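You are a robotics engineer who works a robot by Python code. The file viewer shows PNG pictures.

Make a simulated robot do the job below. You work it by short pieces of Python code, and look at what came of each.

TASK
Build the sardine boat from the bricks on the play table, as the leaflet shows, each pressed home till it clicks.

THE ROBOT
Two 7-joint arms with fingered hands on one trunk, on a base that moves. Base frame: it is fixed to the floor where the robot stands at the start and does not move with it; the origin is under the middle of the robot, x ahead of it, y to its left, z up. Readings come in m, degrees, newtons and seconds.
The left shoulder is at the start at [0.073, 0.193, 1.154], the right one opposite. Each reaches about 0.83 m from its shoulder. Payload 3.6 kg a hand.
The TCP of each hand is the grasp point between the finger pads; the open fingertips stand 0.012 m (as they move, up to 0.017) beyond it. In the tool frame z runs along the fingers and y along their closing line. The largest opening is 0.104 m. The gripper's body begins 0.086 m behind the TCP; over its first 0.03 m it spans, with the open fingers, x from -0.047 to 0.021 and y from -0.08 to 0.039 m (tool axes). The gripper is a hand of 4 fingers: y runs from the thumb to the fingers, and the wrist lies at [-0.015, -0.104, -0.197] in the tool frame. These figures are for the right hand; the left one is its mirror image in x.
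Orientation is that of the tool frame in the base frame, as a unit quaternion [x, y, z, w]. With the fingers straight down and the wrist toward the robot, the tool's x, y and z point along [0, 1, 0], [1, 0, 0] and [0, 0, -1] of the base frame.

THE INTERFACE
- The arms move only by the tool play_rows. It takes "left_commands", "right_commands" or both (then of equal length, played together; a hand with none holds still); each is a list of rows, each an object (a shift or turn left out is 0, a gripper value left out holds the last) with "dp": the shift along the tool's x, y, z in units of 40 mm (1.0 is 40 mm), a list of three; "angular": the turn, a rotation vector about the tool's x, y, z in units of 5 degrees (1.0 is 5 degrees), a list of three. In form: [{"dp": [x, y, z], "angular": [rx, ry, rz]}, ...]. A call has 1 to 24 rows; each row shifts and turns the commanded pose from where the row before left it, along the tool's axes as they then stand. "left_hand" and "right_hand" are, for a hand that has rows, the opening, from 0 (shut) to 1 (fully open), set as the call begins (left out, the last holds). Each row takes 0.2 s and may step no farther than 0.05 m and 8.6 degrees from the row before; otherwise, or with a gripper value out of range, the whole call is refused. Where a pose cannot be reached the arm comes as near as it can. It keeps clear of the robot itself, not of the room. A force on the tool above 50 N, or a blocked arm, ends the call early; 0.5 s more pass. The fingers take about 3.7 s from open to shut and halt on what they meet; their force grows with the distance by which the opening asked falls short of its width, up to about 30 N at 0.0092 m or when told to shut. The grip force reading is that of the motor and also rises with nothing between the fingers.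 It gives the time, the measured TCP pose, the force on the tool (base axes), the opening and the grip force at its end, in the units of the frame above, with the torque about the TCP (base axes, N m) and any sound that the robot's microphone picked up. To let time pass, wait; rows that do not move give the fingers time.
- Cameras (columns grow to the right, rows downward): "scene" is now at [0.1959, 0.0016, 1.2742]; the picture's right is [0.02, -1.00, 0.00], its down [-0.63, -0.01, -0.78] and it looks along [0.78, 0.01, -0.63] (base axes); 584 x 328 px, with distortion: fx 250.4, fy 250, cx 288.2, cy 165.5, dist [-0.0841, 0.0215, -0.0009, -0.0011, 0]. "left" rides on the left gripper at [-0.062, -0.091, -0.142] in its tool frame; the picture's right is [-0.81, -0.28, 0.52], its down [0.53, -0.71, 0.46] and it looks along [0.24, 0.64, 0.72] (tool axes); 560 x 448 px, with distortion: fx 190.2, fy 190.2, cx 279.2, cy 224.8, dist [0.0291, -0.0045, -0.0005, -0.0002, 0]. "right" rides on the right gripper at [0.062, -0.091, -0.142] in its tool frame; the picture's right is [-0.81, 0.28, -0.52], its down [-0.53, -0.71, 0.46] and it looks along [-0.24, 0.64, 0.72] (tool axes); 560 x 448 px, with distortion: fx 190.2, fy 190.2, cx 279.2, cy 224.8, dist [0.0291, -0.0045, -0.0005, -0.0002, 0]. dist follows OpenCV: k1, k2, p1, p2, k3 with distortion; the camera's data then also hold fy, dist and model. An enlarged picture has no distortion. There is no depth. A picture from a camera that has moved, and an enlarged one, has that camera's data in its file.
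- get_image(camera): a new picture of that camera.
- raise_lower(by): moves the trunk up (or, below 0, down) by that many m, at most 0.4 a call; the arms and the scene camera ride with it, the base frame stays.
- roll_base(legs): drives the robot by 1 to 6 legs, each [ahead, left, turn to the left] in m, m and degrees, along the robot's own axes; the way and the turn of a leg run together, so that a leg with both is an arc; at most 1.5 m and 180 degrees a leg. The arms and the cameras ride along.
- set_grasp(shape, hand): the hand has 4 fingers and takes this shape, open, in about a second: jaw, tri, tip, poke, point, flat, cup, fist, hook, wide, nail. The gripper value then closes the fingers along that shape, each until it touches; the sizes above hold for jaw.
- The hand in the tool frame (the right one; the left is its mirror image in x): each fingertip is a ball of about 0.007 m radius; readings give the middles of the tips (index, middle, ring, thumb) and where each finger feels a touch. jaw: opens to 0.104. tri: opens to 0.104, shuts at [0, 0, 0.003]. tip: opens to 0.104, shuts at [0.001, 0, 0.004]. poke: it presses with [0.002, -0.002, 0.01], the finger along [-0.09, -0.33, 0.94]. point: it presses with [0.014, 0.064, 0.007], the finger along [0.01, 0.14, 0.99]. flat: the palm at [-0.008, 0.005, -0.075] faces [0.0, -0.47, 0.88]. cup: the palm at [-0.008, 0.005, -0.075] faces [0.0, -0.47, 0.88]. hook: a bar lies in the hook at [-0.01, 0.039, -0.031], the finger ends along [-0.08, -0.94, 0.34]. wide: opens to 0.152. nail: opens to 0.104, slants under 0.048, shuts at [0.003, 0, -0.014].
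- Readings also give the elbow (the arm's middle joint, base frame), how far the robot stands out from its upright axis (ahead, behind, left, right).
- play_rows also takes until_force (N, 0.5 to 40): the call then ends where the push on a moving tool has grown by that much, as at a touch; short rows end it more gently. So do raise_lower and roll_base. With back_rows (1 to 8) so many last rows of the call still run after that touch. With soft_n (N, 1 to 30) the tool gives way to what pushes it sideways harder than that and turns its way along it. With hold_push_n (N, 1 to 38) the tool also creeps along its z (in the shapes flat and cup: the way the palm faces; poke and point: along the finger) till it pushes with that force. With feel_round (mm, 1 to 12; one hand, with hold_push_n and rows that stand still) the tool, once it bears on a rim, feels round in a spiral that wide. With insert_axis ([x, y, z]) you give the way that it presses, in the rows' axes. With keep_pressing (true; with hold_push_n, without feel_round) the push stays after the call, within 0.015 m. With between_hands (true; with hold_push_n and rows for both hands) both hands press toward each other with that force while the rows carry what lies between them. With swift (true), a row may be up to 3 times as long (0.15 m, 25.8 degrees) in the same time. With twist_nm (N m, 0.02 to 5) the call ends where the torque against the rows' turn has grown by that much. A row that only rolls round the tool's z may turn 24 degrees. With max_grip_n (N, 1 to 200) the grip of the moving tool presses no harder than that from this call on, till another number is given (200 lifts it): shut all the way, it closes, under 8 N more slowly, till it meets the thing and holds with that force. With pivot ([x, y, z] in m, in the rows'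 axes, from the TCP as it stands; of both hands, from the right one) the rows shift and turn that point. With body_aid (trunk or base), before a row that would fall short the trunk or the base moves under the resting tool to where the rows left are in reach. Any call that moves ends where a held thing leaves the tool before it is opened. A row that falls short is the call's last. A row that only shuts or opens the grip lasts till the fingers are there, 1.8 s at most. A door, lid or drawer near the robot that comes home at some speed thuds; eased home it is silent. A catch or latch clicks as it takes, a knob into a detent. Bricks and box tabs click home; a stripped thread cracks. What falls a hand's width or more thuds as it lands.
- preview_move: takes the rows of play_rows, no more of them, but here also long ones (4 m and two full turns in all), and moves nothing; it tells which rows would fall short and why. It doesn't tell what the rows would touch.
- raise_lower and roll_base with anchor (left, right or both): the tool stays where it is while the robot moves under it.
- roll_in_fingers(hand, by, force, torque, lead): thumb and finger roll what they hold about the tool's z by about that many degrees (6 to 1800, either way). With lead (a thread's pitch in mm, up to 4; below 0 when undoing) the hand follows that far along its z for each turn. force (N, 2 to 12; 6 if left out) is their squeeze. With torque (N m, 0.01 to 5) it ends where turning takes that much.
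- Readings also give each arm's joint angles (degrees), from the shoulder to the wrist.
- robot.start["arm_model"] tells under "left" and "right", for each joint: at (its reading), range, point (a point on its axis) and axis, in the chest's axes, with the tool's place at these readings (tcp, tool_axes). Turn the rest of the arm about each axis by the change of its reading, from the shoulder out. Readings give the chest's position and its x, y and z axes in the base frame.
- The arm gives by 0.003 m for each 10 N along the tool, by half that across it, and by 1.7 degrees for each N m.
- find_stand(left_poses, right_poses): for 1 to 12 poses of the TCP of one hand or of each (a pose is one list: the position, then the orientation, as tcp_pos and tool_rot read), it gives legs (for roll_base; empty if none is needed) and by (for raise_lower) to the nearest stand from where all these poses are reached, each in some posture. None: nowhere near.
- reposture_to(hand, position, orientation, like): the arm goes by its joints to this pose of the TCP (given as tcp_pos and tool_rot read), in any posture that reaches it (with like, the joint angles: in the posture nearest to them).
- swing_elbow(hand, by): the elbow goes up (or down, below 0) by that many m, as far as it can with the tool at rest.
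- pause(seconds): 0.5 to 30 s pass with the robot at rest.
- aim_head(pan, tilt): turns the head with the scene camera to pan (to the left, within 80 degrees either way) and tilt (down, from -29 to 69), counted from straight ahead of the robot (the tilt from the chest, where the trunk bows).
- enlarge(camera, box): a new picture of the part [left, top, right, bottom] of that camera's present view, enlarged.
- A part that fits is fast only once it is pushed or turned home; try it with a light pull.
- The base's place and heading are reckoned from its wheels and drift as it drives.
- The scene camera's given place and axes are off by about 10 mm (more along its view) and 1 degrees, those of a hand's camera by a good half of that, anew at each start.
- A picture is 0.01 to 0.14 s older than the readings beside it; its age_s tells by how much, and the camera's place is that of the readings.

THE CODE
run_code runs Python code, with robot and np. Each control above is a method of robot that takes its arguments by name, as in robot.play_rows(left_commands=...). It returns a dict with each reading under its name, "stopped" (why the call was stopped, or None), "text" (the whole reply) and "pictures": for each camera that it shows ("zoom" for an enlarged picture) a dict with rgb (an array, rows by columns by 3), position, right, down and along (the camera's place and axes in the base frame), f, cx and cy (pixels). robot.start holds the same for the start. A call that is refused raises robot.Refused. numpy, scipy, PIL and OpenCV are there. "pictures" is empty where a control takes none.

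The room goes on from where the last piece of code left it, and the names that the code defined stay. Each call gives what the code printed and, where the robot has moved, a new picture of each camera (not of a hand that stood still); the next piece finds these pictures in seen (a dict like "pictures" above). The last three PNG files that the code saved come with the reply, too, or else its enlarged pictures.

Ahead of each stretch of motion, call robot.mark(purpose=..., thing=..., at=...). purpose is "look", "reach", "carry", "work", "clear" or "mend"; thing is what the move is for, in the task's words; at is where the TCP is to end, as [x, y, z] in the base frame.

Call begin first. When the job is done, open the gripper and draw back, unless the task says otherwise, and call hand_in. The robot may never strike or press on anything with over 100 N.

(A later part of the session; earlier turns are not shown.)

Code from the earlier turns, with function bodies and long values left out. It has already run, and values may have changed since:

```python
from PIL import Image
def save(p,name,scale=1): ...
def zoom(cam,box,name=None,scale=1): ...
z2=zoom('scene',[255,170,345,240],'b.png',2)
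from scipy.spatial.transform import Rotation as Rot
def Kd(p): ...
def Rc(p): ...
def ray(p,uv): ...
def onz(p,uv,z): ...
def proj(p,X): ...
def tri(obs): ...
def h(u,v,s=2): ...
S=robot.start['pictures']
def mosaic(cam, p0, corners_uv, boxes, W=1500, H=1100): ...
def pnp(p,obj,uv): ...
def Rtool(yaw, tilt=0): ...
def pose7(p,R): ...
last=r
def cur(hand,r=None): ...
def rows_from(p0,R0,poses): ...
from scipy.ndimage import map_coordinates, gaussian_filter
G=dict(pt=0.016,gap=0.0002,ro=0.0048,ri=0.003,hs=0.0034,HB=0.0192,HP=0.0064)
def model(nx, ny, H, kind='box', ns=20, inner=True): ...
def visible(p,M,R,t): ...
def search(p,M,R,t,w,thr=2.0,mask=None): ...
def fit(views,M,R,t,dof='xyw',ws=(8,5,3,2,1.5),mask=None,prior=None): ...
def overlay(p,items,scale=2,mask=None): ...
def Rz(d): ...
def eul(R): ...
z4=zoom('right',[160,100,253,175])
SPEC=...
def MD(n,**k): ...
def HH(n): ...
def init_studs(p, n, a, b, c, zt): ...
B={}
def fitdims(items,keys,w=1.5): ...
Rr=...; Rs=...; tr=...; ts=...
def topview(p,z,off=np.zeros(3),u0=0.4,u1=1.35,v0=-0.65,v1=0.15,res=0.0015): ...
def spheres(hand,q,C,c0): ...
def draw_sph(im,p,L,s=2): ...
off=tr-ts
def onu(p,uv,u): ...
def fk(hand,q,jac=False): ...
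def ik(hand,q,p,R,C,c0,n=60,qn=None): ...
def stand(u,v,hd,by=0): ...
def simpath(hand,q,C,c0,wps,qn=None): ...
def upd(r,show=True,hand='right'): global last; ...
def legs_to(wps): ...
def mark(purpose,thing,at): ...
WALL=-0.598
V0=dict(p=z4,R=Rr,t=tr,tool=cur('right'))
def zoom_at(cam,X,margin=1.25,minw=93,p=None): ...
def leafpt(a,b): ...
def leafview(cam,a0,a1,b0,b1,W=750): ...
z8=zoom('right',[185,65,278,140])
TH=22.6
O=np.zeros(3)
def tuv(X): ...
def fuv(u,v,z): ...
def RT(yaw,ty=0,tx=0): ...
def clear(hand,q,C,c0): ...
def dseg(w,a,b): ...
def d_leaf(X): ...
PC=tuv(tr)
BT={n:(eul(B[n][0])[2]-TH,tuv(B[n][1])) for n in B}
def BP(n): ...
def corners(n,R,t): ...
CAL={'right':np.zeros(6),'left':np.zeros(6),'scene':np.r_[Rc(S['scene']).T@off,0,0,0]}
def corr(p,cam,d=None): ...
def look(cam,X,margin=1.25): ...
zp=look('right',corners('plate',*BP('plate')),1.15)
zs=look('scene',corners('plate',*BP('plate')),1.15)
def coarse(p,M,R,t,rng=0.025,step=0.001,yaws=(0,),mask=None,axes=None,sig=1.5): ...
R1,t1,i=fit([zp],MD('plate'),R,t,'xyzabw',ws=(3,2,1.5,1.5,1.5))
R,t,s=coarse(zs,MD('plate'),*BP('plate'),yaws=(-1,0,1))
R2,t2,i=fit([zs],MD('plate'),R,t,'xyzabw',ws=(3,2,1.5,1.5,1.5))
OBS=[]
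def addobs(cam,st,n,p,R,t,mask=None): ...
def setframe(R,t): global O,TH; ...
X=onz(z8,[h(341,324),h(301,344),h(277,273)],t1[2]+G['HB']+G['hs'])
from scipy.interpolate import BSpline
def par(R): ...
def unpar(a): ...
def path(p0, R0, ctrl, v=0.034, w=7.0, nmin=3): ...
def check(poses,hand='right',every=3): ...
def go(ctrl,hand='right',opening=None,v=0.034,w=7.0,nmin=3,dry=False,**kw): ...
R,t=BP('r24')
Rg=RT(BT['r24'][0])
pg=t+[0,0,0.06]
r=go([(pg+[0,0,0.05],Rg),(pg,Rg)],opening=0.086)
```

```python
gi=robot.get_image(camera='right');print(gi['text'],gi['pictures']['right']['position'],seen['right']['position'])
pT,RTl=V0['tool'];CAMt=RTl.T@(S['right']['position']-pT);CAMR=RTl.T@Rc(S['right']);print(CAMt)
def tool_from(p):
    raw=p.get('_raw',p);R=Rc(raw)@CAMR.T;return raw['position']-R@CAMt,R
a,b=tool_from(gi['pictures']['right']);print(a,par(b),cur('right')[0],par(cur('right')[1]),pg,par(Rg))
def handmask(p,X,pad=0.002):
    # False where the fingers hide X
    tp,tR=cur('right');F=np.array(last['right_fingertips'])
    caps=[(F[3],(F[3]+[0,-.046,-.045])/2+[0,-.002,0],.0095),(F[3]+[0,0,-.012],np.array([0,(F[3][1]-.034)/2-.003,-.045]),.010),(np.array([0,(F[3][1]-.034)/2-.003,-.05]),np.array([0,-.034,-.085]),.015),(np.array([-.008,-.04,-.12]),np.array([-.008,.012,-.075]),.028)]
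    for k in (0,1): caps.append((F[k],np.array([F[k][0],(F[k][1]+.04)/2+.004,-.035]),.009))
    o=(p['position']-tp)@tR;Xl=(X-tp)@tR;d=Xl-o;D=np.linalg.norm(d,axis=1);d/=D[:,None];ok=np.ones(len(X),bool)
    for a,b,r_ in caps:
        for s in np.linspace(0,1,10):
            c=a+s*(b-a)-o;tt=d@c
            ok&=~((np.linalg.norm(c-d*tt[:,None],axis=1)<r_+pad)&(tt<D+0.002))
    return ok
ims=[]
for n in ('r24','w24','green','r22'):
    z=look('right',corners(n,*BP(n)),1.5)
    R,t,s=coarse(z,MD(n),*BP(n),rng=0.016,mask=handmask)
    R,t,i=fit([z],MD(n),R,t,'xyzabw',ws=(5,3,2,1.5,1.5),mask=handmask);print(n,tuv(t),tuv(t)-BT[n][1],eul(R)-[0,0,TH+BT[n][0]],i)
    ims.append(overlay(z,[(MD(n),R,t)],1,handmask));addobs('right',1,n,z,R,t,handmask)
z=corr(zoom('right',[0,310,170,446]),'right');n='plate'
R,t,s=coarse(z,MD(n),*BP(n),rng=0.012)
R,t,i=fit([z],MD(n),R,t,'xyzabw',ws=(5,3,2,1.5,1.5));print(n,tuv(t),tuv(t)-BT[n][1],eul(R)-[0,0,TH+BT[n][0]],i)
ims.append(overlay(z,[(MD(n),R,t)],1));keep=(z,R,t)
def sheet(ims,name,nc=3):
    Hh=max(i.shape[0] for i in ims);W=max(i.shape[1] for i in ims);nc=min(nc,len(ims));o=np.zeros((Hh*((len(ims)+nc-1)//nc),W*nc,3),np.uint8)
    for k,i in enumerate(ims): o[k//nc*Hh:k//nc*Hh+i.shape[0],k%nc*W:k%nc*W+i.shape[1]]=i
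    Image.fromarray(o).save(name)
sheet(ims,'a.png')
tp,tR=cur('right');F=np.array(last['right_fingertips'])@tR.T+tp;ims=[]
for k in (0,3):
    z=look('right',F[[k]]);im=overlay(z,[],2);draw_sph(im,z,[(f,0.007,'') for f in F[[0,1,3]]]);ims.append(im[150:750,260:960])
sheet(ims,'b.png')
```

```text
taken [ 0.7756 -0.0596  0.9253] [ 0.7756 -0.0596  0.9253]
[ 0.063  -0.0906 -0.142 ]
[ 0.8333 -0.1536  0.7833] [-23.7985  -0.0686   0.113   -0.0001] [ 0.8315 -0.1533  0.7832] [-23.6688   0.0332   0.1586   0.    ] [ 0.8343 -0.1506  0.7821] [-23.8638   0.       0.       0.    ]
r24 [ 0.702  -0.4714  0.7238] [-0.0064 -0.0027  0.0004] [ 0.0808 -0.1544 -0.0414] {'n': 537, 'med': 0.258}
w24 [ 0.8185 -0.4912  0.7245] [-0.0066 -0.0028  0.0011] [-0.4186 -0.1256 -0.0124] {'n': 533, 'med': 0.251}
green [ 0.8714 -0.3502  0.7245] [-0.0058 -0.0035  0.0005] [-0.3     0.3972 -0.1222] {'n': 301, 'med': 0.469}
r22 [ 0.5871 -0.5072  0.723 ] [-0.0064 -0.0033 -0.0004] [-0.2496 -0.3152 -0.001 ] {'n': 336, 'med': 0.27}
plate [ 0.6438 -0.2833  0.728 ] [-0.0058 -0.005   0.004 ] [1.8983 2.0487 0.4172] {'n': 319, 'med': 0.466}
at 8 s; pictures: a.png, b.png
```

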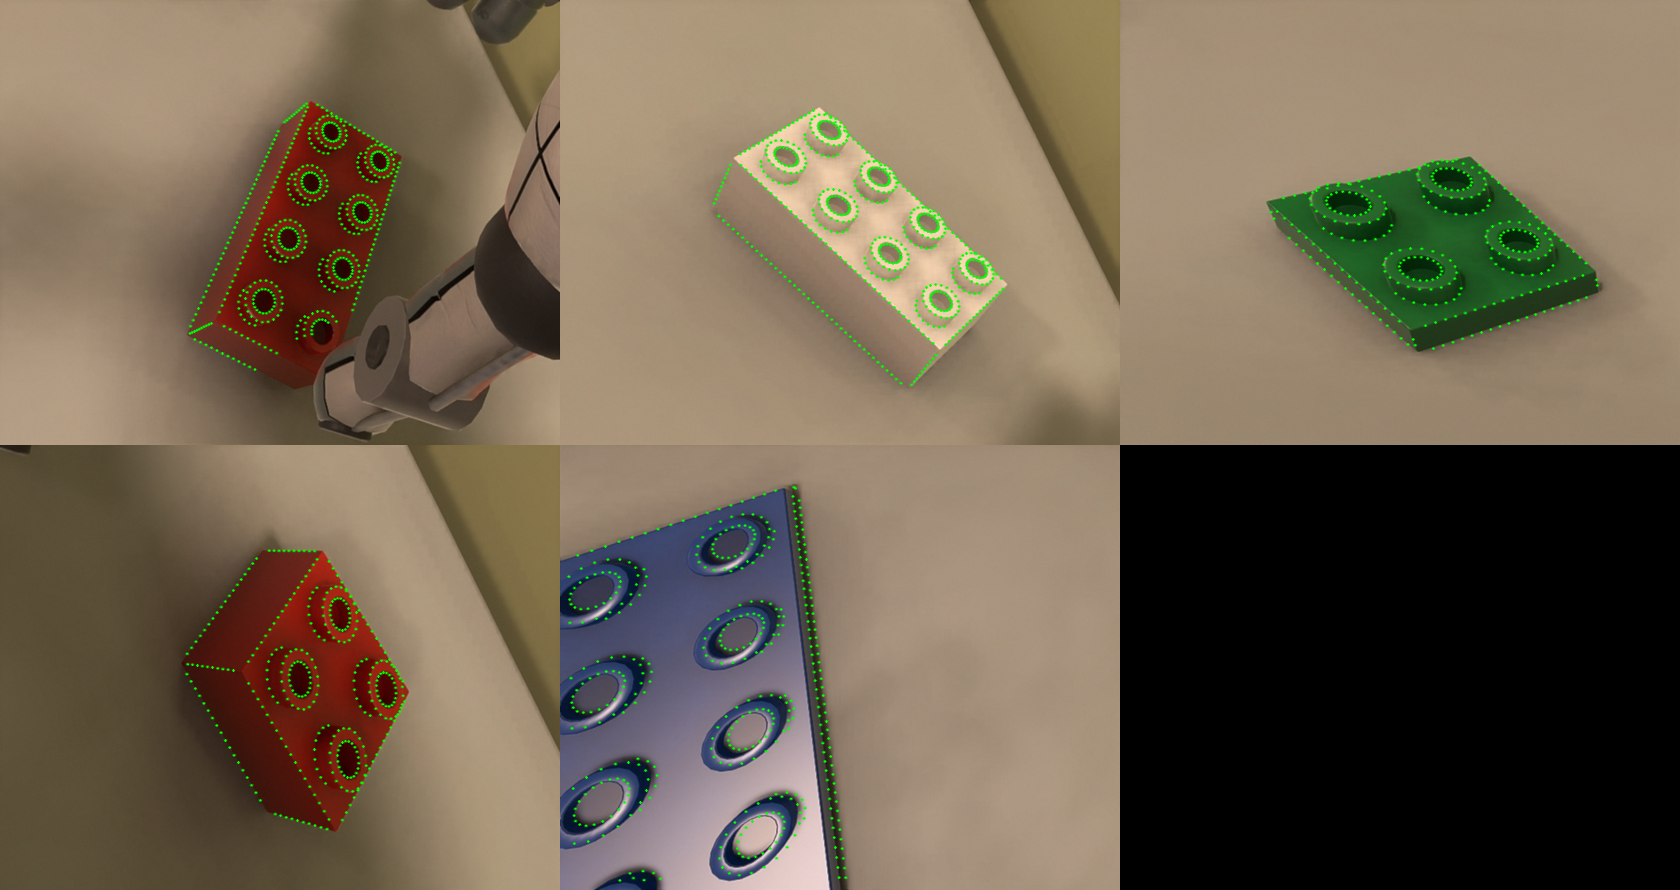

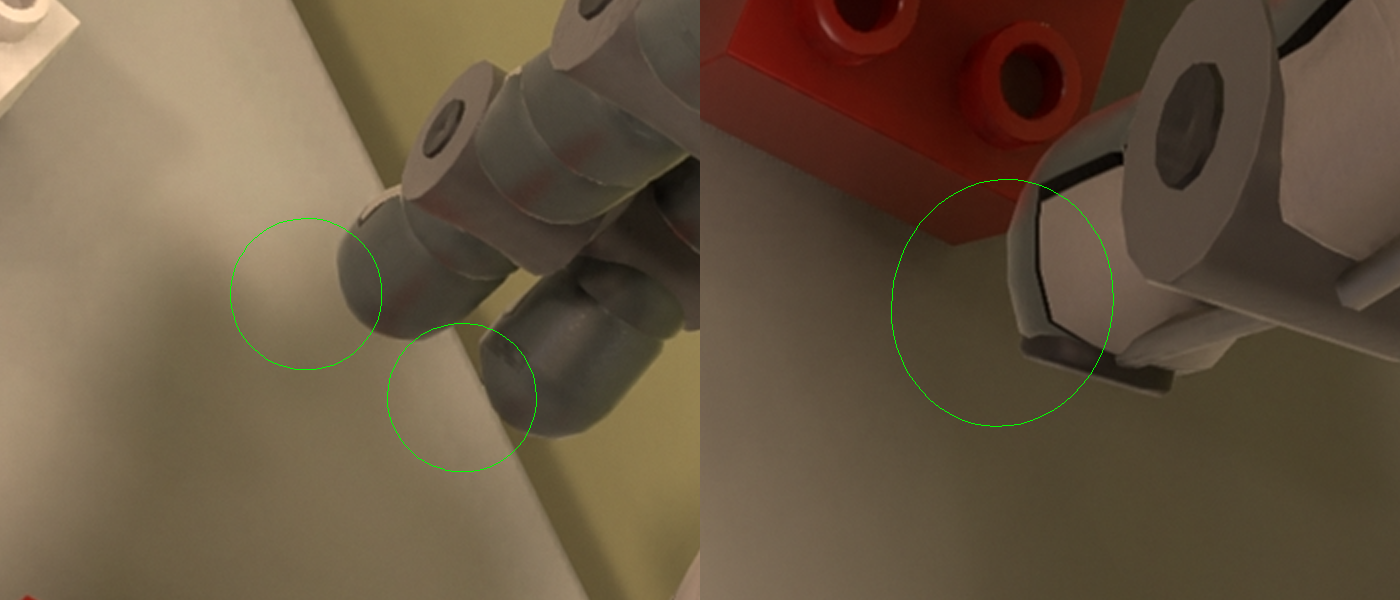

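```python
print({k:v['position'] for k,v in last['pictures'].items()})
for rr in (last,):
    if 'right' in rr['pictures']:
        tp,tR=cur('right',rr);p=rr['pictures']['right'];print(tR.T@(p['position']-tp),np.degrees(Rot.from_matrix(CAMR.T@tR.T@Rc(p)).as_rotvec()))
tp,tR=cur('left',robot.start);print('left',tR.T@(S['left']['position']-tp))
pv=robot.preview_move(right_commands=[{'dp':[0,0,0]}]);print(pv['text'])
tp,tR=cur('right');print(np.array(last['right_fingertips'])@tR.T+tp)
print(robot.start['right_tool_rot'],last['right_tool_rot'],last['right_tcp_pos'])
print(last['text'])
```

```text
{}
left [-0.0607 -0.0898 -0.1425]
every row is in reach
right fingertips at the last pose, as now bent (base frame): [[0.882, -0.164, 0.779], [0.875, -0.181, 0.779], [0.817, -0.172, 0.838], [0.786, -0.131, 0.78]]
[[ 0.8813 -0.1649  0.779 ]
 [ 0.8741 -0.1817  0.7789]
 [ 0.8154 -0.1738  0.8374]
 [ 0.7856 -0.133   0.7798]]
[0.707, 0.707, 0.0, 0.0] [0.837, 0.547, 0.001, -0.001] [0.8315, -0.1533, 0.7832]
time_s: 7.6
left_tcp_pos: [0.6309, 0.3128, 0.9086]
left_tool_rot: [0.575, 0.818, -0.001, 0.001]
left_wrist_force: [0.5, 0.0, 0.7]
left_wrist_torque: [0.01, 0.01, -0.03]
left_opening: 0.1038
left_grip_force: 0.0
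left_shape: jaw
left_fingertips: [[-0.0061, 0.058, 0.0028], [0.0111, 0.0592, 0.0039], [0.0282, 0.0602, 0.0004], [0.0, -0.0593, 0.0018]]
left_joint angles: [56.3, 17.7, -10.7, 119.7, 15.9, -105.7, 18.4]
left_elbow: [0.3243, 0.3045, 0.9015]
right_tcp_pos: [0.8315, -0.1533, 0.7832]
right_tool_rot: [0.837, 0.547, 0.001, -0.001]
right_wrist_force: [0.6, -0.5, 0.4]
right_wrist_torque: [0.02, 0.02, 0.03]
right_opening: 0.0873
right_grip_force: 0.2
right_shape: tri
right_fingertips: [[0.0094, 0.0503, 0.0042], [-0.0089, 0.0504, 0.0042], [-0.0251, -0.0065, -0.0543], [0.0002, -0.0502, 0.0034]]
right_joint angles: [48.6, 12.1, 0.7, 97.4, -12.3, -88.6, 38.7]
right_elbow: [0.4751, -0.2144, 0.8744]
right joints allow a turn about the tool's z of: [110.0, -150.0]
trunk travel left (down, up): [-0.388, 0.148]
robot x, y, heading: [0.196, -0.0376, 19.4]
stands out: [0.614, 0.262, 0.346, 0.385]
chest position: [0.2515, -0.0203, 1.1635]
chest axes: [[0.822, 0.2945, -0.4875], [-0.3373, 0.9414, 0.0], [0.4589, 0.1644, 0.8731]]
head pan, tilt: [-22.0, 52.0]
at 8 s; pictures: scene
```

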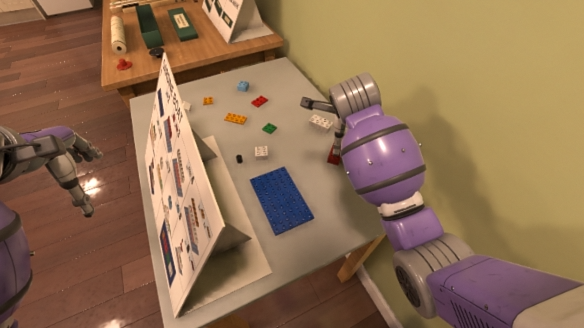

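```python
CT=np.array([0.062,-0.091,-0.142])+[0.0061,-0.0072,0.0025];CR=CAMR.copy();CAMt=np.array([0.062,-0.091,-0.142])
_corr0=corr
def corr(p,cam,d=None):
    if cam!='right': return _corr0(p,cam,d)
    raw=p.get('_raw',p);q=dict(p);q['_raw']=raw
    if '_tool' not in q: q['_tool']=cur('right')
    tp,tR=q['_tool'];q['position']=tp+tR@CT;q['right'],q['down'],q['along']=(tR@CR).T;return q
VIEWS=[];ST=1
def logview(n,z,R,t):
    VIEWS.append(dict(n=n,st=ST,time=last['time_s'],tool=z['_tool'],toolc=tool_from(z),Rc=Rc(z).T@R,tc=Rc(z).T@(t-z['position'])))
def level(R): return Rz(np.degrees(np.arctan2(R[1,0]-R[0,1],R[0,0]+R[1,1])))
def locate(n,rng=0.014,yaws=(0,),name='a.png'):
    z=look('right',corners(n,*BP(n)),1.5)
    R,t,s=coarse(z,MD(n),*BP(n),rng=rng,yaws=yaws,mask=handmask)
    R,t,i=fit([z],MD(n),R,t,'xyzw',ws=(6,4,3,2,1.5,1.5),mask=handmask)
    print(n,tuv(t),'diff',tuv(t)-BT[n][1],'yaw %.2f'%(eul(R)[2]-TH),i);logview(n,z,R,t)
    Image.fromarray(overlay(z,[(MD(n),R,t)],1,handmask)).save(name);return R,t
R,t=locate('r24')
tp,tR=cur('right');F=np.array(last['right_fingertips'])@tR.T+tp;ims=[]
for k in (0,3):
    z=look('right',F[[k]]);im=overlay(z,[],2);draw_sph(im,z,[(f,0.007,'') for f in F[[0,1,3]]]);ims.append(im[250:650,360:860])
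sheet(ims,'b.png')
Rg=Rtool(eul(R)[2]);pg=t+[0,0,0.018];print(pg-tp)
r=go([(pg+[0,0,0.02],Rg),(pg,Rg)],v=0.015)
ZERO={'dp':[0,0,0]}
if not r['stopped']:
    r=upd(robot.play_rows(right_commands=[ZERO],right_hand=0,max_grip_n=25));print(r['right_fingertips'])
```

```text
r24 [ 0.6989 -0.4612  0.7214] diff [-0.0096  0.0075 -0.002 ] yaw -46.70 {'n': 523, 'med': 0.256}
[-0.009   0.0059 -0.0451]
t 9.1 stop None uvz [ 0.7011 -0.4613  0.7381] yaw -46.3 F [0.8, -0.6, -0.4] T [-0.04, 0.03, 0.02] open 0.0873 grip 0.2
  q [45.3, 14.0, -4.0, 93.1, -11.9, -82.5, 45.5] elbow [ 0.3358 -0.3976  0.8709] wall 0.081 knuckle leaf 0.185 fore
   {"right joints allow a turn about the tool's z of": [100.0, -140.0]}
t 11.2 stop None uvz [ 0.7012 -0.4614  0.7379] yaw -46.3 F [-0.4, 0.1, 0.1] T [0.03, 0.0, 0.03] open 0.054 grip 24.9
  q [45.3, 14.0, -3.9, 93.1, -11.9, -82.4, 45.4] elbow [ 0.3394 -0.395   0.868 ] wall 0.080 knuckle leaf 0.185 fore
   {'left_mean force': [-0.15, -0.02, -0.07], 'right_mean force': [0.0, 0.08, -0.09], 'right_touch': [[0.0077, 0.0281, 0.0039], [-0.0094, 0.0288, 0.0036], None, [-0.0002, -0.0352, 0.0031]], "right joints allow a turn about the tool's z of": [100.0, -140.0]}
[[0.0074, 0.0327, 0.0034], [-0.01, 0.033, 0.004], [-0.0257, -0.0072, -0.0608], [0.0, -0.0399, 0.0028]]
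at 11 s; pictures: scene, right, a.png, b.png
```

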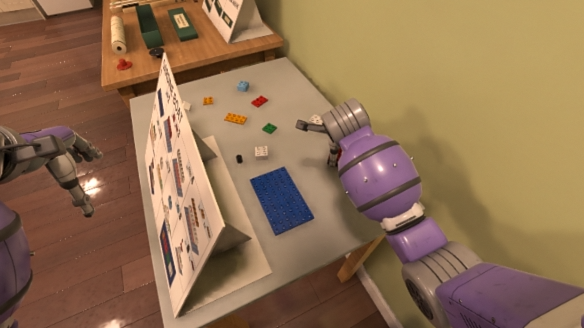

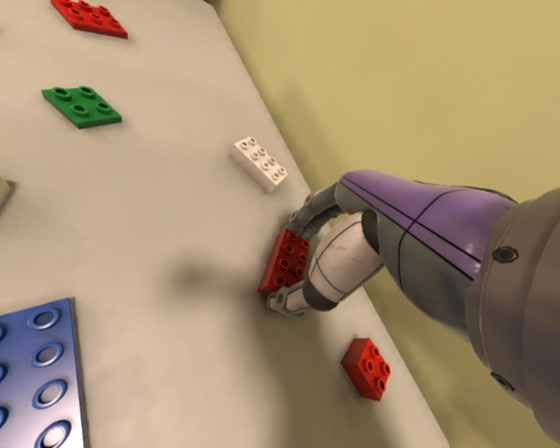

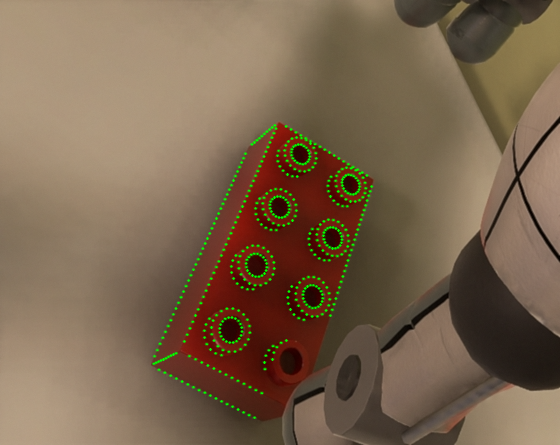

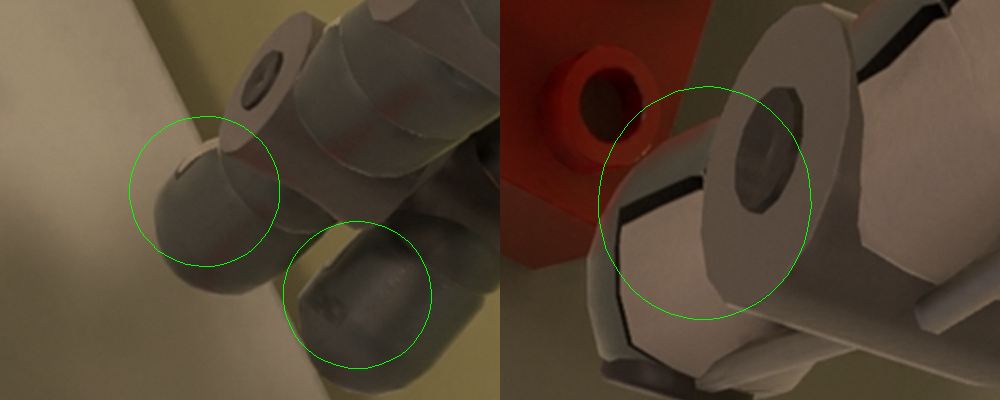

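```python
O=O+Rz(TH)@np.array([-0.0082,0.007,-0.0022])
HB,HP=G['HB'],G['HP']
TG=dict(r24=(.016,0,HP),r22=(-.032,0,HP),w24=(.032,0,HP+HB),w24b=(-.032,0,HP+HB),or22=(.048,0,HP+2*HB),or24=(0,0,HP+2*HB),green=(-.016,0,2*HP+2*HB),slope=(-.048,0,HP+2*HB),w22=(.032,0,2*HP+2*HB),blue=(.032,0,2*HP+3*HB),red23=(.024,0,2*HP+4*HB),black=(.04,.008,3*HP+4*HB))
def inhand(n,R,t,ws=(8,6,4,3,2,1.5,1.5),rng=0.005,dof='xyzabw'):
    z=look('right',corners(n,R,t),1.4)
    if rng: R,t,s=coarse(z,MD(n),R,t,rng=rng,step=0.0005,mask=handmask)
    R,t,i=fit([z],MD(n),R,t,dof,ws=ws,mask=handmask)
    tp,tR=cur('right');Rh=tR.T@R;th_=tR.T@(t-tp)
    print(n,'in hand',th_,'world tilt/yaw',eul(R)-[0,0,TH],i)
    return Rh,th_,z
Rh,th_,z=inhand('r24',R,t,ws=(4,3,2,1.5,1.5))
tp,tR=cur('right');Image.fromarray(overlay(z,[(MD('r24'),tR@Rh,tp+tR@th_)],2,handmask)).save('a.png')
for n in ('w24','r22'): locate(n,name='x.png')
def place_pose(n,Rh,th_,yaw,dz=0,Rp=None,tp_=None):
    # tool pose that puts the held brick on its place; yaw: rough hand heading in the table frame
    if Rp is None: Rp,tp_=BP('plate')
    c=[Rp@Rz(k*90)@Rh.T for k in range(4)];Rw=RT(yaw)
    Rt=max(c,key=lambda R:np.trace(R.T@Rw))
    return tp_+Rp@(np.array(TG[n])+[0,0,dz])-Rt@th_,Rt
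ph,Rt=place_pose('r24',Rh,th_,0,0.022)
mark('carry','red 2x4 brick',ph-[0,0,0.022])
go([(tp+[0,0,0.07],tR),(ph+[0,0,0.045],Rt),(ph,Rt)],v=0.028)
import os;os.remove('x.png')
```

```text
r24 in hand [-0.0019 -0.0059  0.0164] world tilt/yaw [ -0.5048  -0.0766 -45.7579] {'n': 389, 'med': 0.266}
w24 [ 0.824  -0.4876  0.7241] diff [-0.0011  0.0008  0.0007] yaw 30.37 {'n': 539, 'med': 0.26}
r22 [ 0.5931 -0.504   0.7232] diff [-0.0004 -0.0001 -0.0002] yaw -79.79 {'n': 329, 'med': 0.463}
t 12.5 stop stopped in row 5 (right hand): the held thing left the tool; the commanded pose is now the measured one uvz [ 0.6974 -0.4082  0.8113] yaw -32.0 F [-0.1, -0.5, 0.4] T [0.04, 0.0, 0.01] open 0.0148 grip 0.1
  q [45.5, 14.0, -7.2, 109.0, -5.8, -93.0, 34.6] elbow [ 0.3445 -0.4004  0.8747] wall 0.137 knuckle leaf 0.128 cam
   {"right joints allow a turn about the tool's z of": [170.0, -220.0], 'stopped in row 5 (right hand)': 'the held thing left the tool; the commanded pose is now the measured one'}
at 13 s; pictures: scene, right, a.png
```

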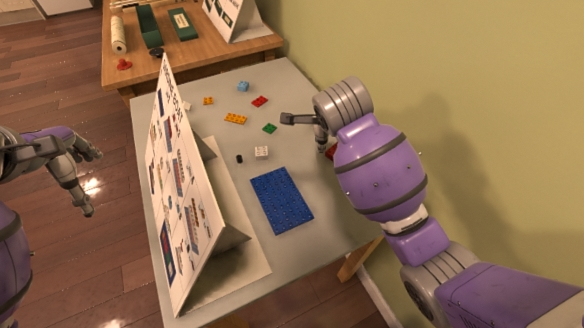

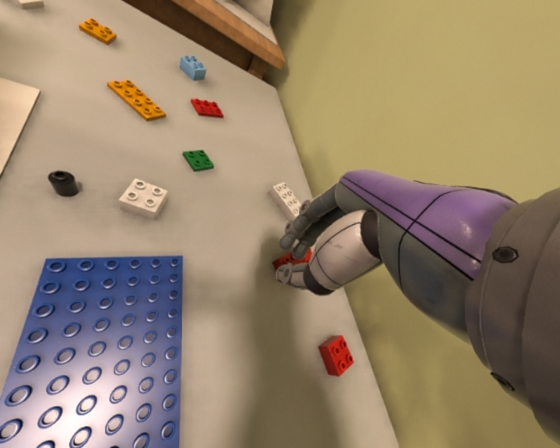

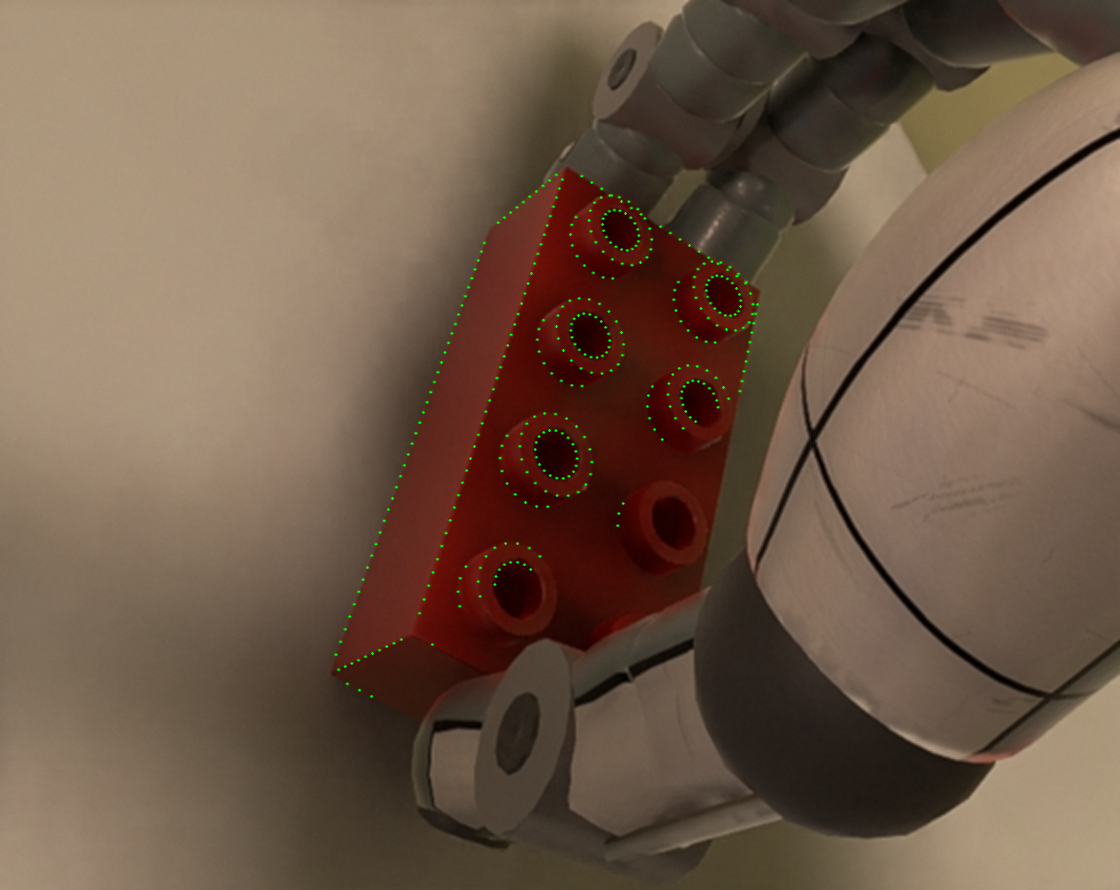

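```python
zin=z
def onx(p,uv,x):
    tp,tR=p['_tool'];o=(p['position']-tp)@tR;v=ray(p,uv)@tR;return o+v*((x-o[0])/v[:,0])[:,None]
CT=CAMt+[0.0082,-0.005,0.004];zin=corr(zin,'right')
for x in (0.014,0.016): print('index joint',onx(zin,[h(620,68)],x))
for x in (0.007,0.009): print('thumb joint',onx(zin,[h(516,735)],x))
z1=look('right',corners('r24',*BP('r24')),2.2)
z2_=look('scene',corners('r24',*BP('r24')),2.2)
print(last['right_fingertips'])
save(z1,'a.png',2);save(z2_,'b.png',2)
```

```text
index joint [[ 0.014   0.0471 -0.002 ]]
index joint [[ 0.016   0.042  -0.0068]]
thumb joint [[ 0.007  -0.0441 -0.0125]]
thumb joint [[ 0.009  -0.0458 -0.0165]]
[[0.0089, 0.0164, 0.0042], [-0.0099, 0.0153, 0.0037], [-0.0254, -0.0069, -0.0562], [-0.0003, -0.0152, 0.003]]
at 13 s; pictures: a.png, b.png
```

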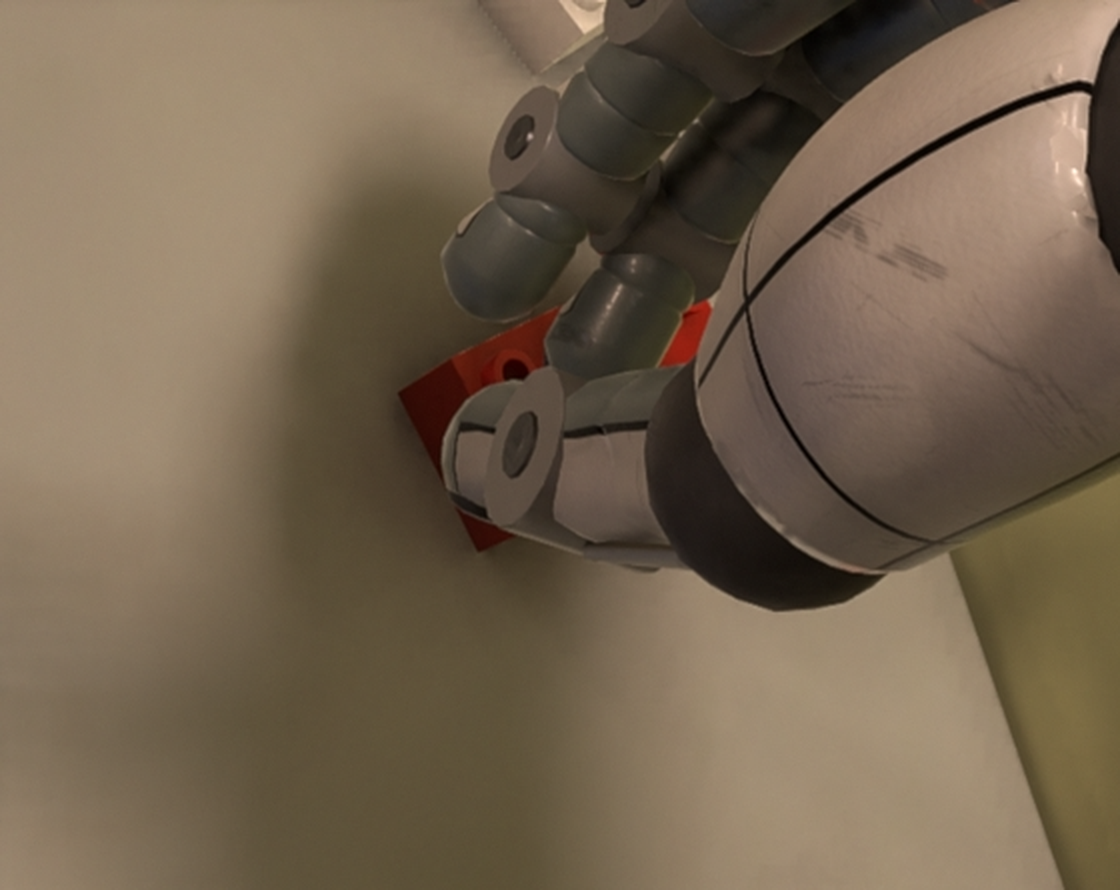

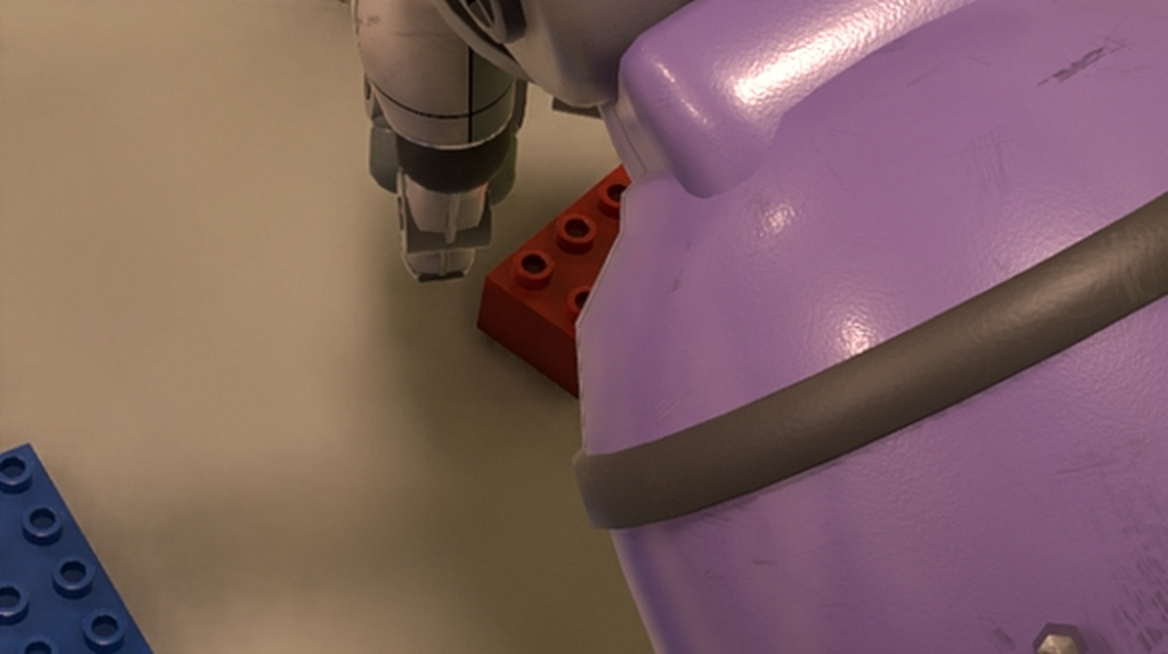

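```python
ztab=fuv(*PC)[2]
X=onz(z1,[h(399,394),h(478,551)],ztab);print(tuv(X),np.linalg.norm(X[0]-X[1]))
d=X[1]-X[0];R=Rz(np.degrees(np.arctan2(d[1],d[0]))+90);t=X.mean(0)+R[:,0]*0.0317
R,t,i=fit([z1],MD('r24'),R,t,'xyw',ws=(4,3,2,1.5),mask=lambda p,X:handmask(p,X,-0.001));print(tuv(t),eul(R)[2]-TH,i)
X=onz(z2_,[h(534,263),h(617,190)],ztab+HB+G['hs']);d=X[1]-X[0];print(np.degrees(np.arctan2(d[1],d[0]))-TH)
BT['r24']=(eul(R)[2]-TH,tuv(t))
Image.fromarray(overlay(z1,[(MD('r24'),R,t)],1)).save('a.png')
for n in ('r22','w22','green'): locate(n,name='b.png')
y=BT['r24'][0]+90
for yaw,ty in ((y,0),(y,-10)):
    print(yaw,ty,tuv(O+RT(yaw,ty)[:,2]))
    go([(t+[0,0,0.08],RT(yaw,ty)),(t+[0,0,0.016],RT(yaw,ty))],dry=True)
```

```text
[[ 0.7214 -0.4419  0.724 ]
 [ 0.6924 -0.452   0.724 ]] 0.03071143823705805
[ 0.7175 -0.4764  0.724 ] -70.34370225187129 {'n': 90, 'med': 0.289}
-68.94875909356882
r22 [ 0.5957 -0.5044  0.7241] diff [ 0.0022 -0.0005  0.0007] yaw -79.89 {'n': 334, 'med': 0.477}
w22 [ 0.794  -0.2899  0.7247] diff [ 0.0012 -0.0015  0.0007] yaw 71.04 {'n': 305, 'med': 0.27}
green [ 0.8794 -0.348   0.7238] diff [ 0.0022 -0.0013 -0.0002] yaw 119.31 {'n': 311, 'med': 0.4}
19.656297748128708 0 [ 0.  0. -1.]
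2 [ 0.703 -0.427  0.808] [ 45.  20.  -4. 108.   8. -86.  22.] err 0.0000 elbow [ 0.337 -0.433  0.882] wall 0.107 elbow leaf 0.160 cam
5 [ 0.711 -0.453  0.796] [ 45.  28.  -2. 100.  29. -77.   2.] err 0.0000 elbow [ 0.332 -0.473  0.9  ] wall 0.062 fore leaf 0.215 cam
8 [ 0.717 -0.476  0.753] [ 47.  32.  -3.  85.  47. -68. -24.] err 0.0000 elbow [ 0.338 -0.493  0.915] wall 0.023 fore leaf 0.272 cam
9 [ 0.717 -0.476  0.74 ] [ 47.  32.  -4.  83.  47. -66. -26.] err 0.0000 elbow [ 0.338 -0.49   0.913] wall 0.023 fore leaf 0.271 cam
10 every row is in reach
19.656297748128708 -10 [ 0.0584 -0.1635 -0.9848]
2 [ 0.703 -0.427  0.808] [ 45.  20.  -6. 108.   6. -87.  22.] err 0.0000 elbow [ 0.341 -0.432  0.883] wall 0.108 elbow leaf 0.155 cam
5 [ 0.71  -0.453  0.796] [ 45.  28.  -5. 102.  22. -77.   4.] err 0.0000 elbow [ 0.333 -0.472  0.899] wall 0.068 elbow leaf 0.202 cam
8 [ 0.717 -0.476  0.753] [ 45.  33.  -8.  91.  37. -64. -19.] err 0.0000 elbow [ 0.325 -0.495  0.912] wall 0.041 fore leaf 0.247 cam
9 [ 0.717 -0.476  0.74 ] [ 44.  33.  -8.  89.  37. -62. -20.] err 0.0000 elbow [ 0.324 -0.493  0.91 ] wall 0.041 fore leaf 0.246 cam
10 every row is in reach
at 13 s; pictures: scene, right, a.png, b.png
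```

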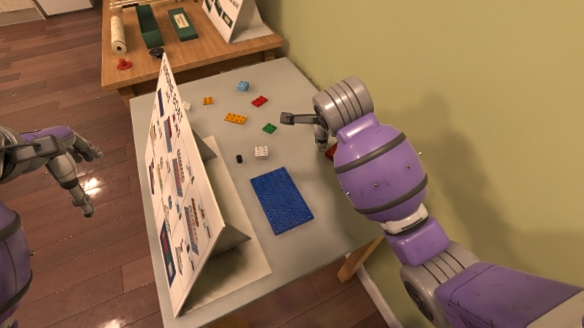

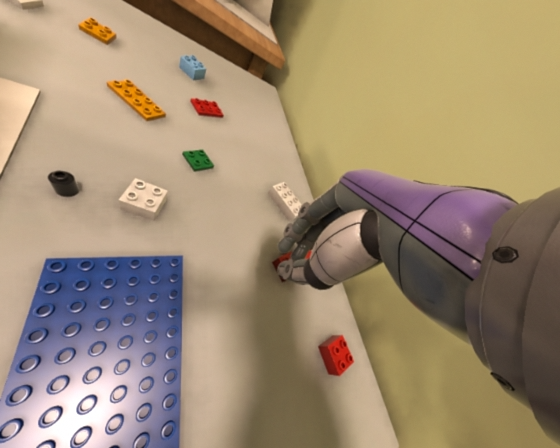

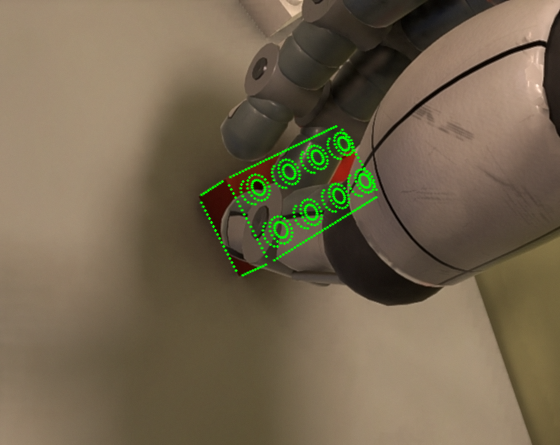

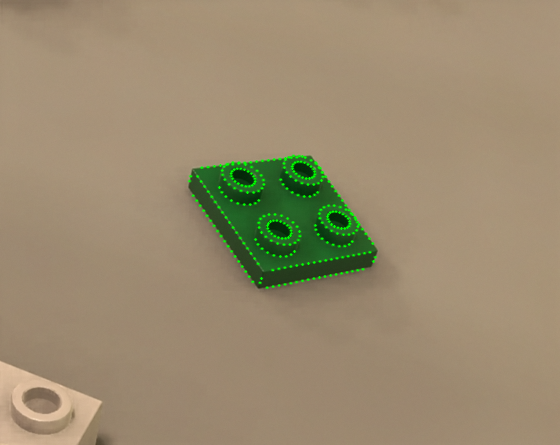

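```python
R,t=BP('r24');Rg=RT(20.3,-6);pg=t+[0,0,0.05]
mark('mend','red 2x4 brick',t+[0,0,0.016])
r=go([(pg+[0,0,0.03],Rg),(pg,Rg)],opening=0.052,w=6);print(r['right_fingertips'],cur('right')[0]-pg)
R,t=locate('r24',rng=0.008)
```

```text
t 15.5 stop None uvz [ 0.7183 -0.4756  0.7735] yaw 20.6 F [0.1, -0.2, -0.4] T [-0.01, 0.03, 0.04] open 0.0505 grip 0.0
  q [46.9, 33.5, -5.1, 90.5, 42.1, -68.7, -21.1] elbow [ 0.3335 -0.4994  0.9162] wall 0.031 fore leaf 0.264 cam
   {"right joints allow a turn about the tool's z of": [180.0, -90.0]}
[[0.009, 0.0324, 0.0045], [-0.0079, 0.0336, 0.0047], [-0.0254, -0.0069, -0.0562], [0.0007, -0.0339, 0.0033]] [ 0.0005  0.0011 -0.0005]
r24 [ 0.7172 -0.4763  0.7224] diff [-0.0003  0.0001 -0.0016] yaw -70.77 {'n': 435, 'med': 0.487}
at 16 s; pictures: scene, right, a.png
```

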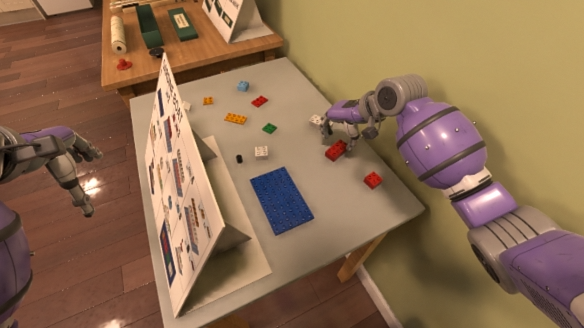

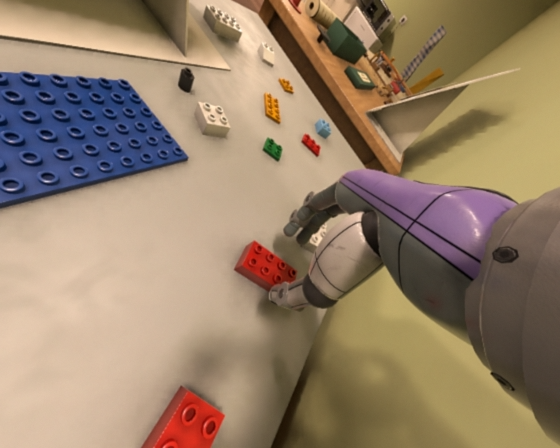

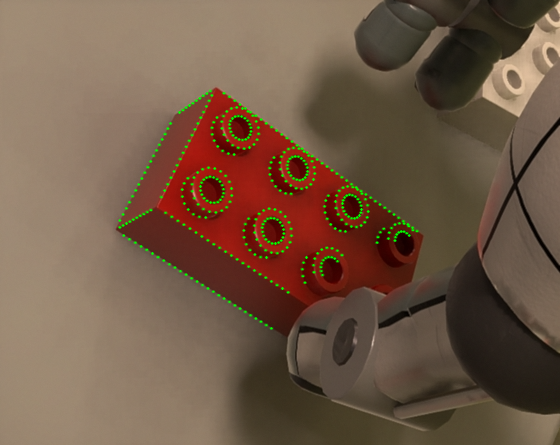

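```python
Rb,tb=R,t
BT['w24b']=(-4.5,np.array([0.987,-0.0925,0.724]))
R,t=locate('w24b',yaws=(-6,-3,0,3,6),name='b.png');BT['w24b']=(eul(R)[2]-TH,tuv(t))
for n in ('w22','green'): locate(n,name='a.png')
Rg=RT(eul(Rb)[2]-TH+90,-6);pg=tb+[0,0,0.018]
r=go([(pg+[0,0,0.015],Rg),(pg,Rg)],v=0.015)
if not r['stopped']:
    r=upd(robot.play_rows(right_commands=[ZERO],right_hand=0,max_grip_n=12));print(r['right_fingertips'])
    Rh,th_,z=inhand('r24',Rb,tb,ws=(4,3,2,1.5,1.5))
    tp,tR=cur('right');Image.fromarray(overlay(z,[(MD('r24'),tR@Rh,tp+tR@th_)],2,handmask)).save('a.png')
```

```text
w24b [ 0.9873 -0.0933  0.7246] diff [ 0.0003 -0.0008  0.0006] yaw -5.51 {'n': 588, 'med': 0.257}
w22 [ 0.794  -0.29    0.7239] diff [ 0.0013 -0.0016 -0.0001] yaw 70.78 {'n': 317, 'med': 0.284}
green [ 0.8799 -0.3474  0.7228] diff [ 0.0027 -0.0007 -0.0012] yaw 119.01 {'n': 306, 'med': 0.252}
t 16.7 stop None uvz [ 0.7172 -0.4767  0.7394] yaw 19.9 F [0.7, -0.2, -1.0] T [0.0, 0.0, -0.02] open 0.0505 grip 0.0
  q [45.0, 32.0, -5.9, 87.1, 40.4, -63.4, -22.6] elbow [ 0.3256 -0.4916  0.9104] wall 0.035 fore leaf 0.254 cam
   {"right joints allow a turn about the tool's z of": [160.0, -80.0]}
t 18.6 stop None uvz [ 0.7175 -0.4767  0.7397] yaw 19.9 F [0.7, 0.0, -0.7] T [0.02, -0.02, -0.02] open 0.0265 grip 12.2
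  q [45.0, 32.1, -5.9, 87.1, 40.4, -63.4, -22.6] elbow [ 0.3327 -0.4886  0.9096] wall 0.035 fore leaf 0.254 cam
   {'left_mean force': [0.21, -0.01, 0.03], 'right_mean force': [0.05, 0.1, 0.05], 'right_touch': [[0.0093, 0.0157, 0.0041], [-0.0095, 0.0135, 0.0035], None, [-0.0005, -0.0166, 0.0034]], "right joints allow a turn about the tool's z of": [160.0, -80.0]}
[[0.0085, 0.0189, 0.004], [-0.0094, 0.0189, 0.0038], [-0.0257, -0.0067, -0.0616], [-0.0003, -0.0216, 0.0029]]
r24 in hand [ 0.0015 -0.0014  0.0169] world tilt/yaw [  0.1479  -0.5137 -73.2478] {'n': 318, 'med': 0.42}
at 19 s; pictures: scene, right, b.png, a.png
```

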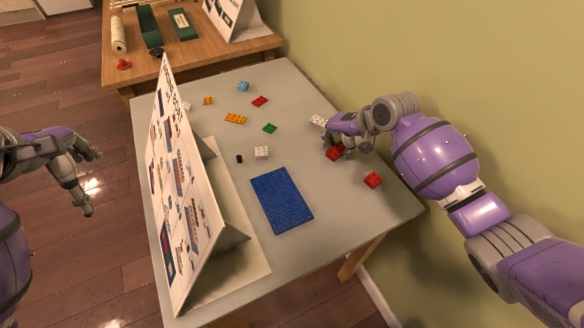

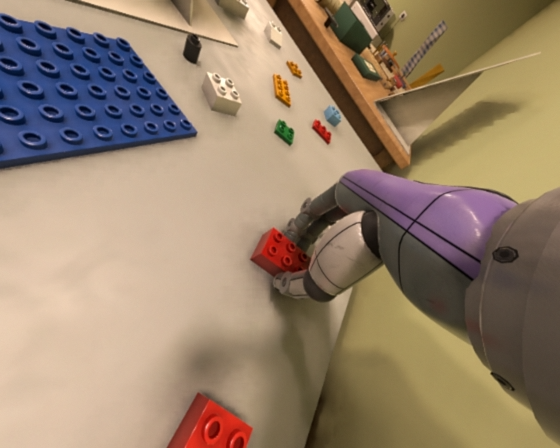

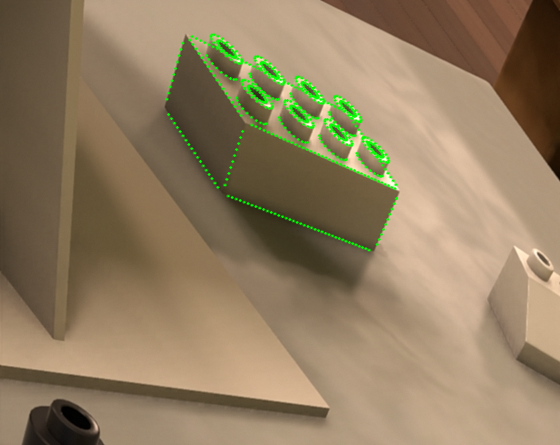

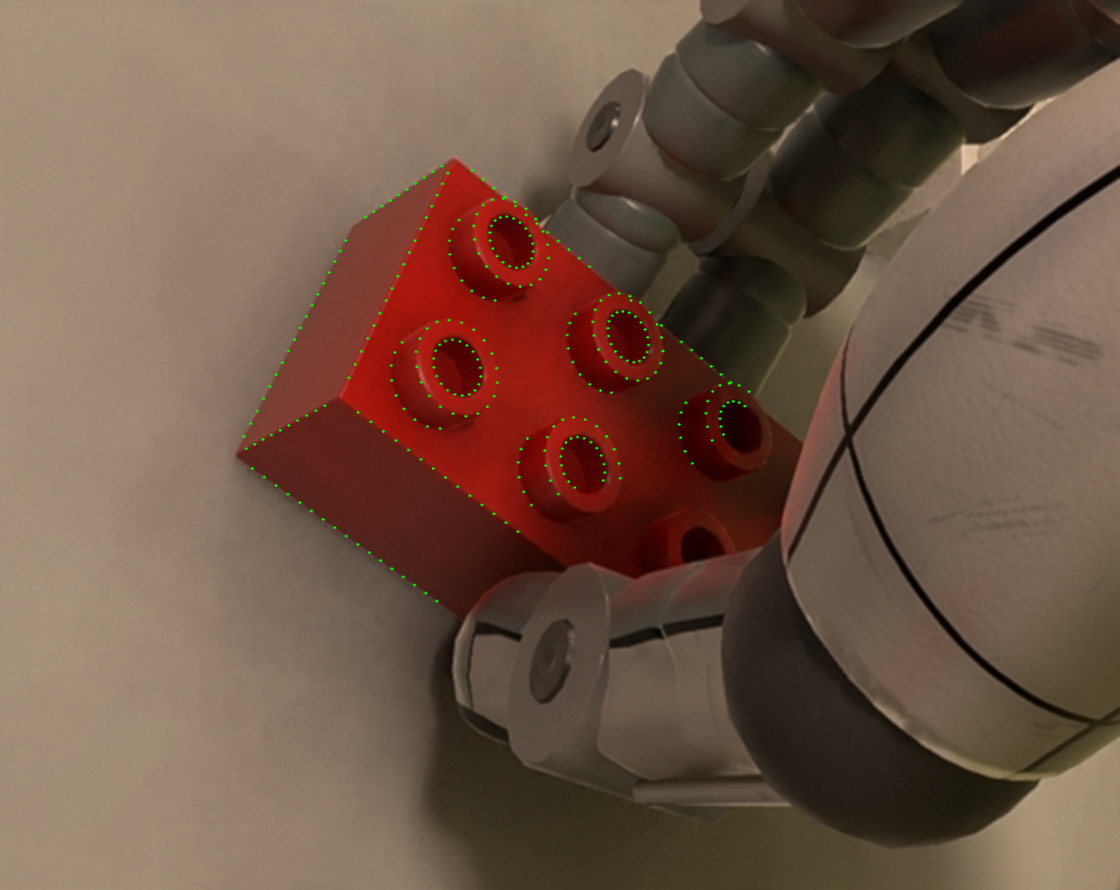

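```python
O=O+Rz(TH)@np.array([0.0015,-0.001,-0.0005])
tp,tR=cur('right')
ph,Rt=place_pose('r24',Rh,th_,90,0.02)
ctrl=[(tp+[0,0,0.055],tR),(ph+[0,0,0.035],Rt),(ph,Rt)]
check(path(tp,tR,ctrl,0.026))
mark('carry','red 2x4 brick',ph-[0,0,0.02])
r=go(ctrl,v=0.026);print(r['right_fingertips'])
```

```text
2 [ 0.71  -0.451  0.782] [ 47.  35.  -7.  94.  47. -70. -26.] err 0.0000 elbow [ 0.332 -0.502  0.92 ] wall 0.037 fore leaf 0.253 cam
5 [ 0.696 -0.398  0.797] [ 50.  35. -11.  96.  57. -75. -39.] err 0.0000 elbow [ 0.342 -0.503  0.926] wall 0.037 elbow leaf 0.228 knuckle
8 [ 0.683 -0.345  0.799] [ 54.  34. -17.  95.  65. -81. -53.] err 0.0000 elbow [ 0.361 -0.494  0.929] wall 0.046 elbow leaf 0.170 knuckle
11 [ 0.669 -0.292  0.789] [ 58.  30. -25.  91.  70. -86. -66.] err 0.0000 elbow [ 0.386 -0.473  0.929] wall 0.067 elbow leaf 0.110 knuckle
13 [ 0.665 -0.277  0.767] [ 59.  28. -27.  88.  70. -86. -72.] err 0.0000 elbow [ 0.39  -0.463  0.925] wall 0.077 elbow leaf 0.091 knuckle
t 21.9 stop None uvz [ 0.6642 -0.2773  0.7673] yaw 93.0 F [-1.0, -0.1, -0.1] T [-0.01, 0.04, 0.01] open 0.0247 grip 11.8
  q [58.8, 27.8, -27.6, 87.3, 70.7, -85.3, -72.0] elbow [ 0.3884 -0.4643  0.9256] wall 0.077 elbow leaf 0.090 knuckle
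   {'right_touch': [[0.0091, 0.0157, 0.0036], [-0.0094, 0.0132, 0.0041], None, [-0.0003, -0.0169, 0.0033]], "right joints allow a turn about the tool's z of": [150.0, -130.0]}
[[0.0085, 0.0189, 0.004], [-0.0094, 0.0189, 0.0038], [-0.025, -0.004, -0.0659], [-0.0003, -0.0216, 0.0029]]
at 22 s; pictures: scene, right
```

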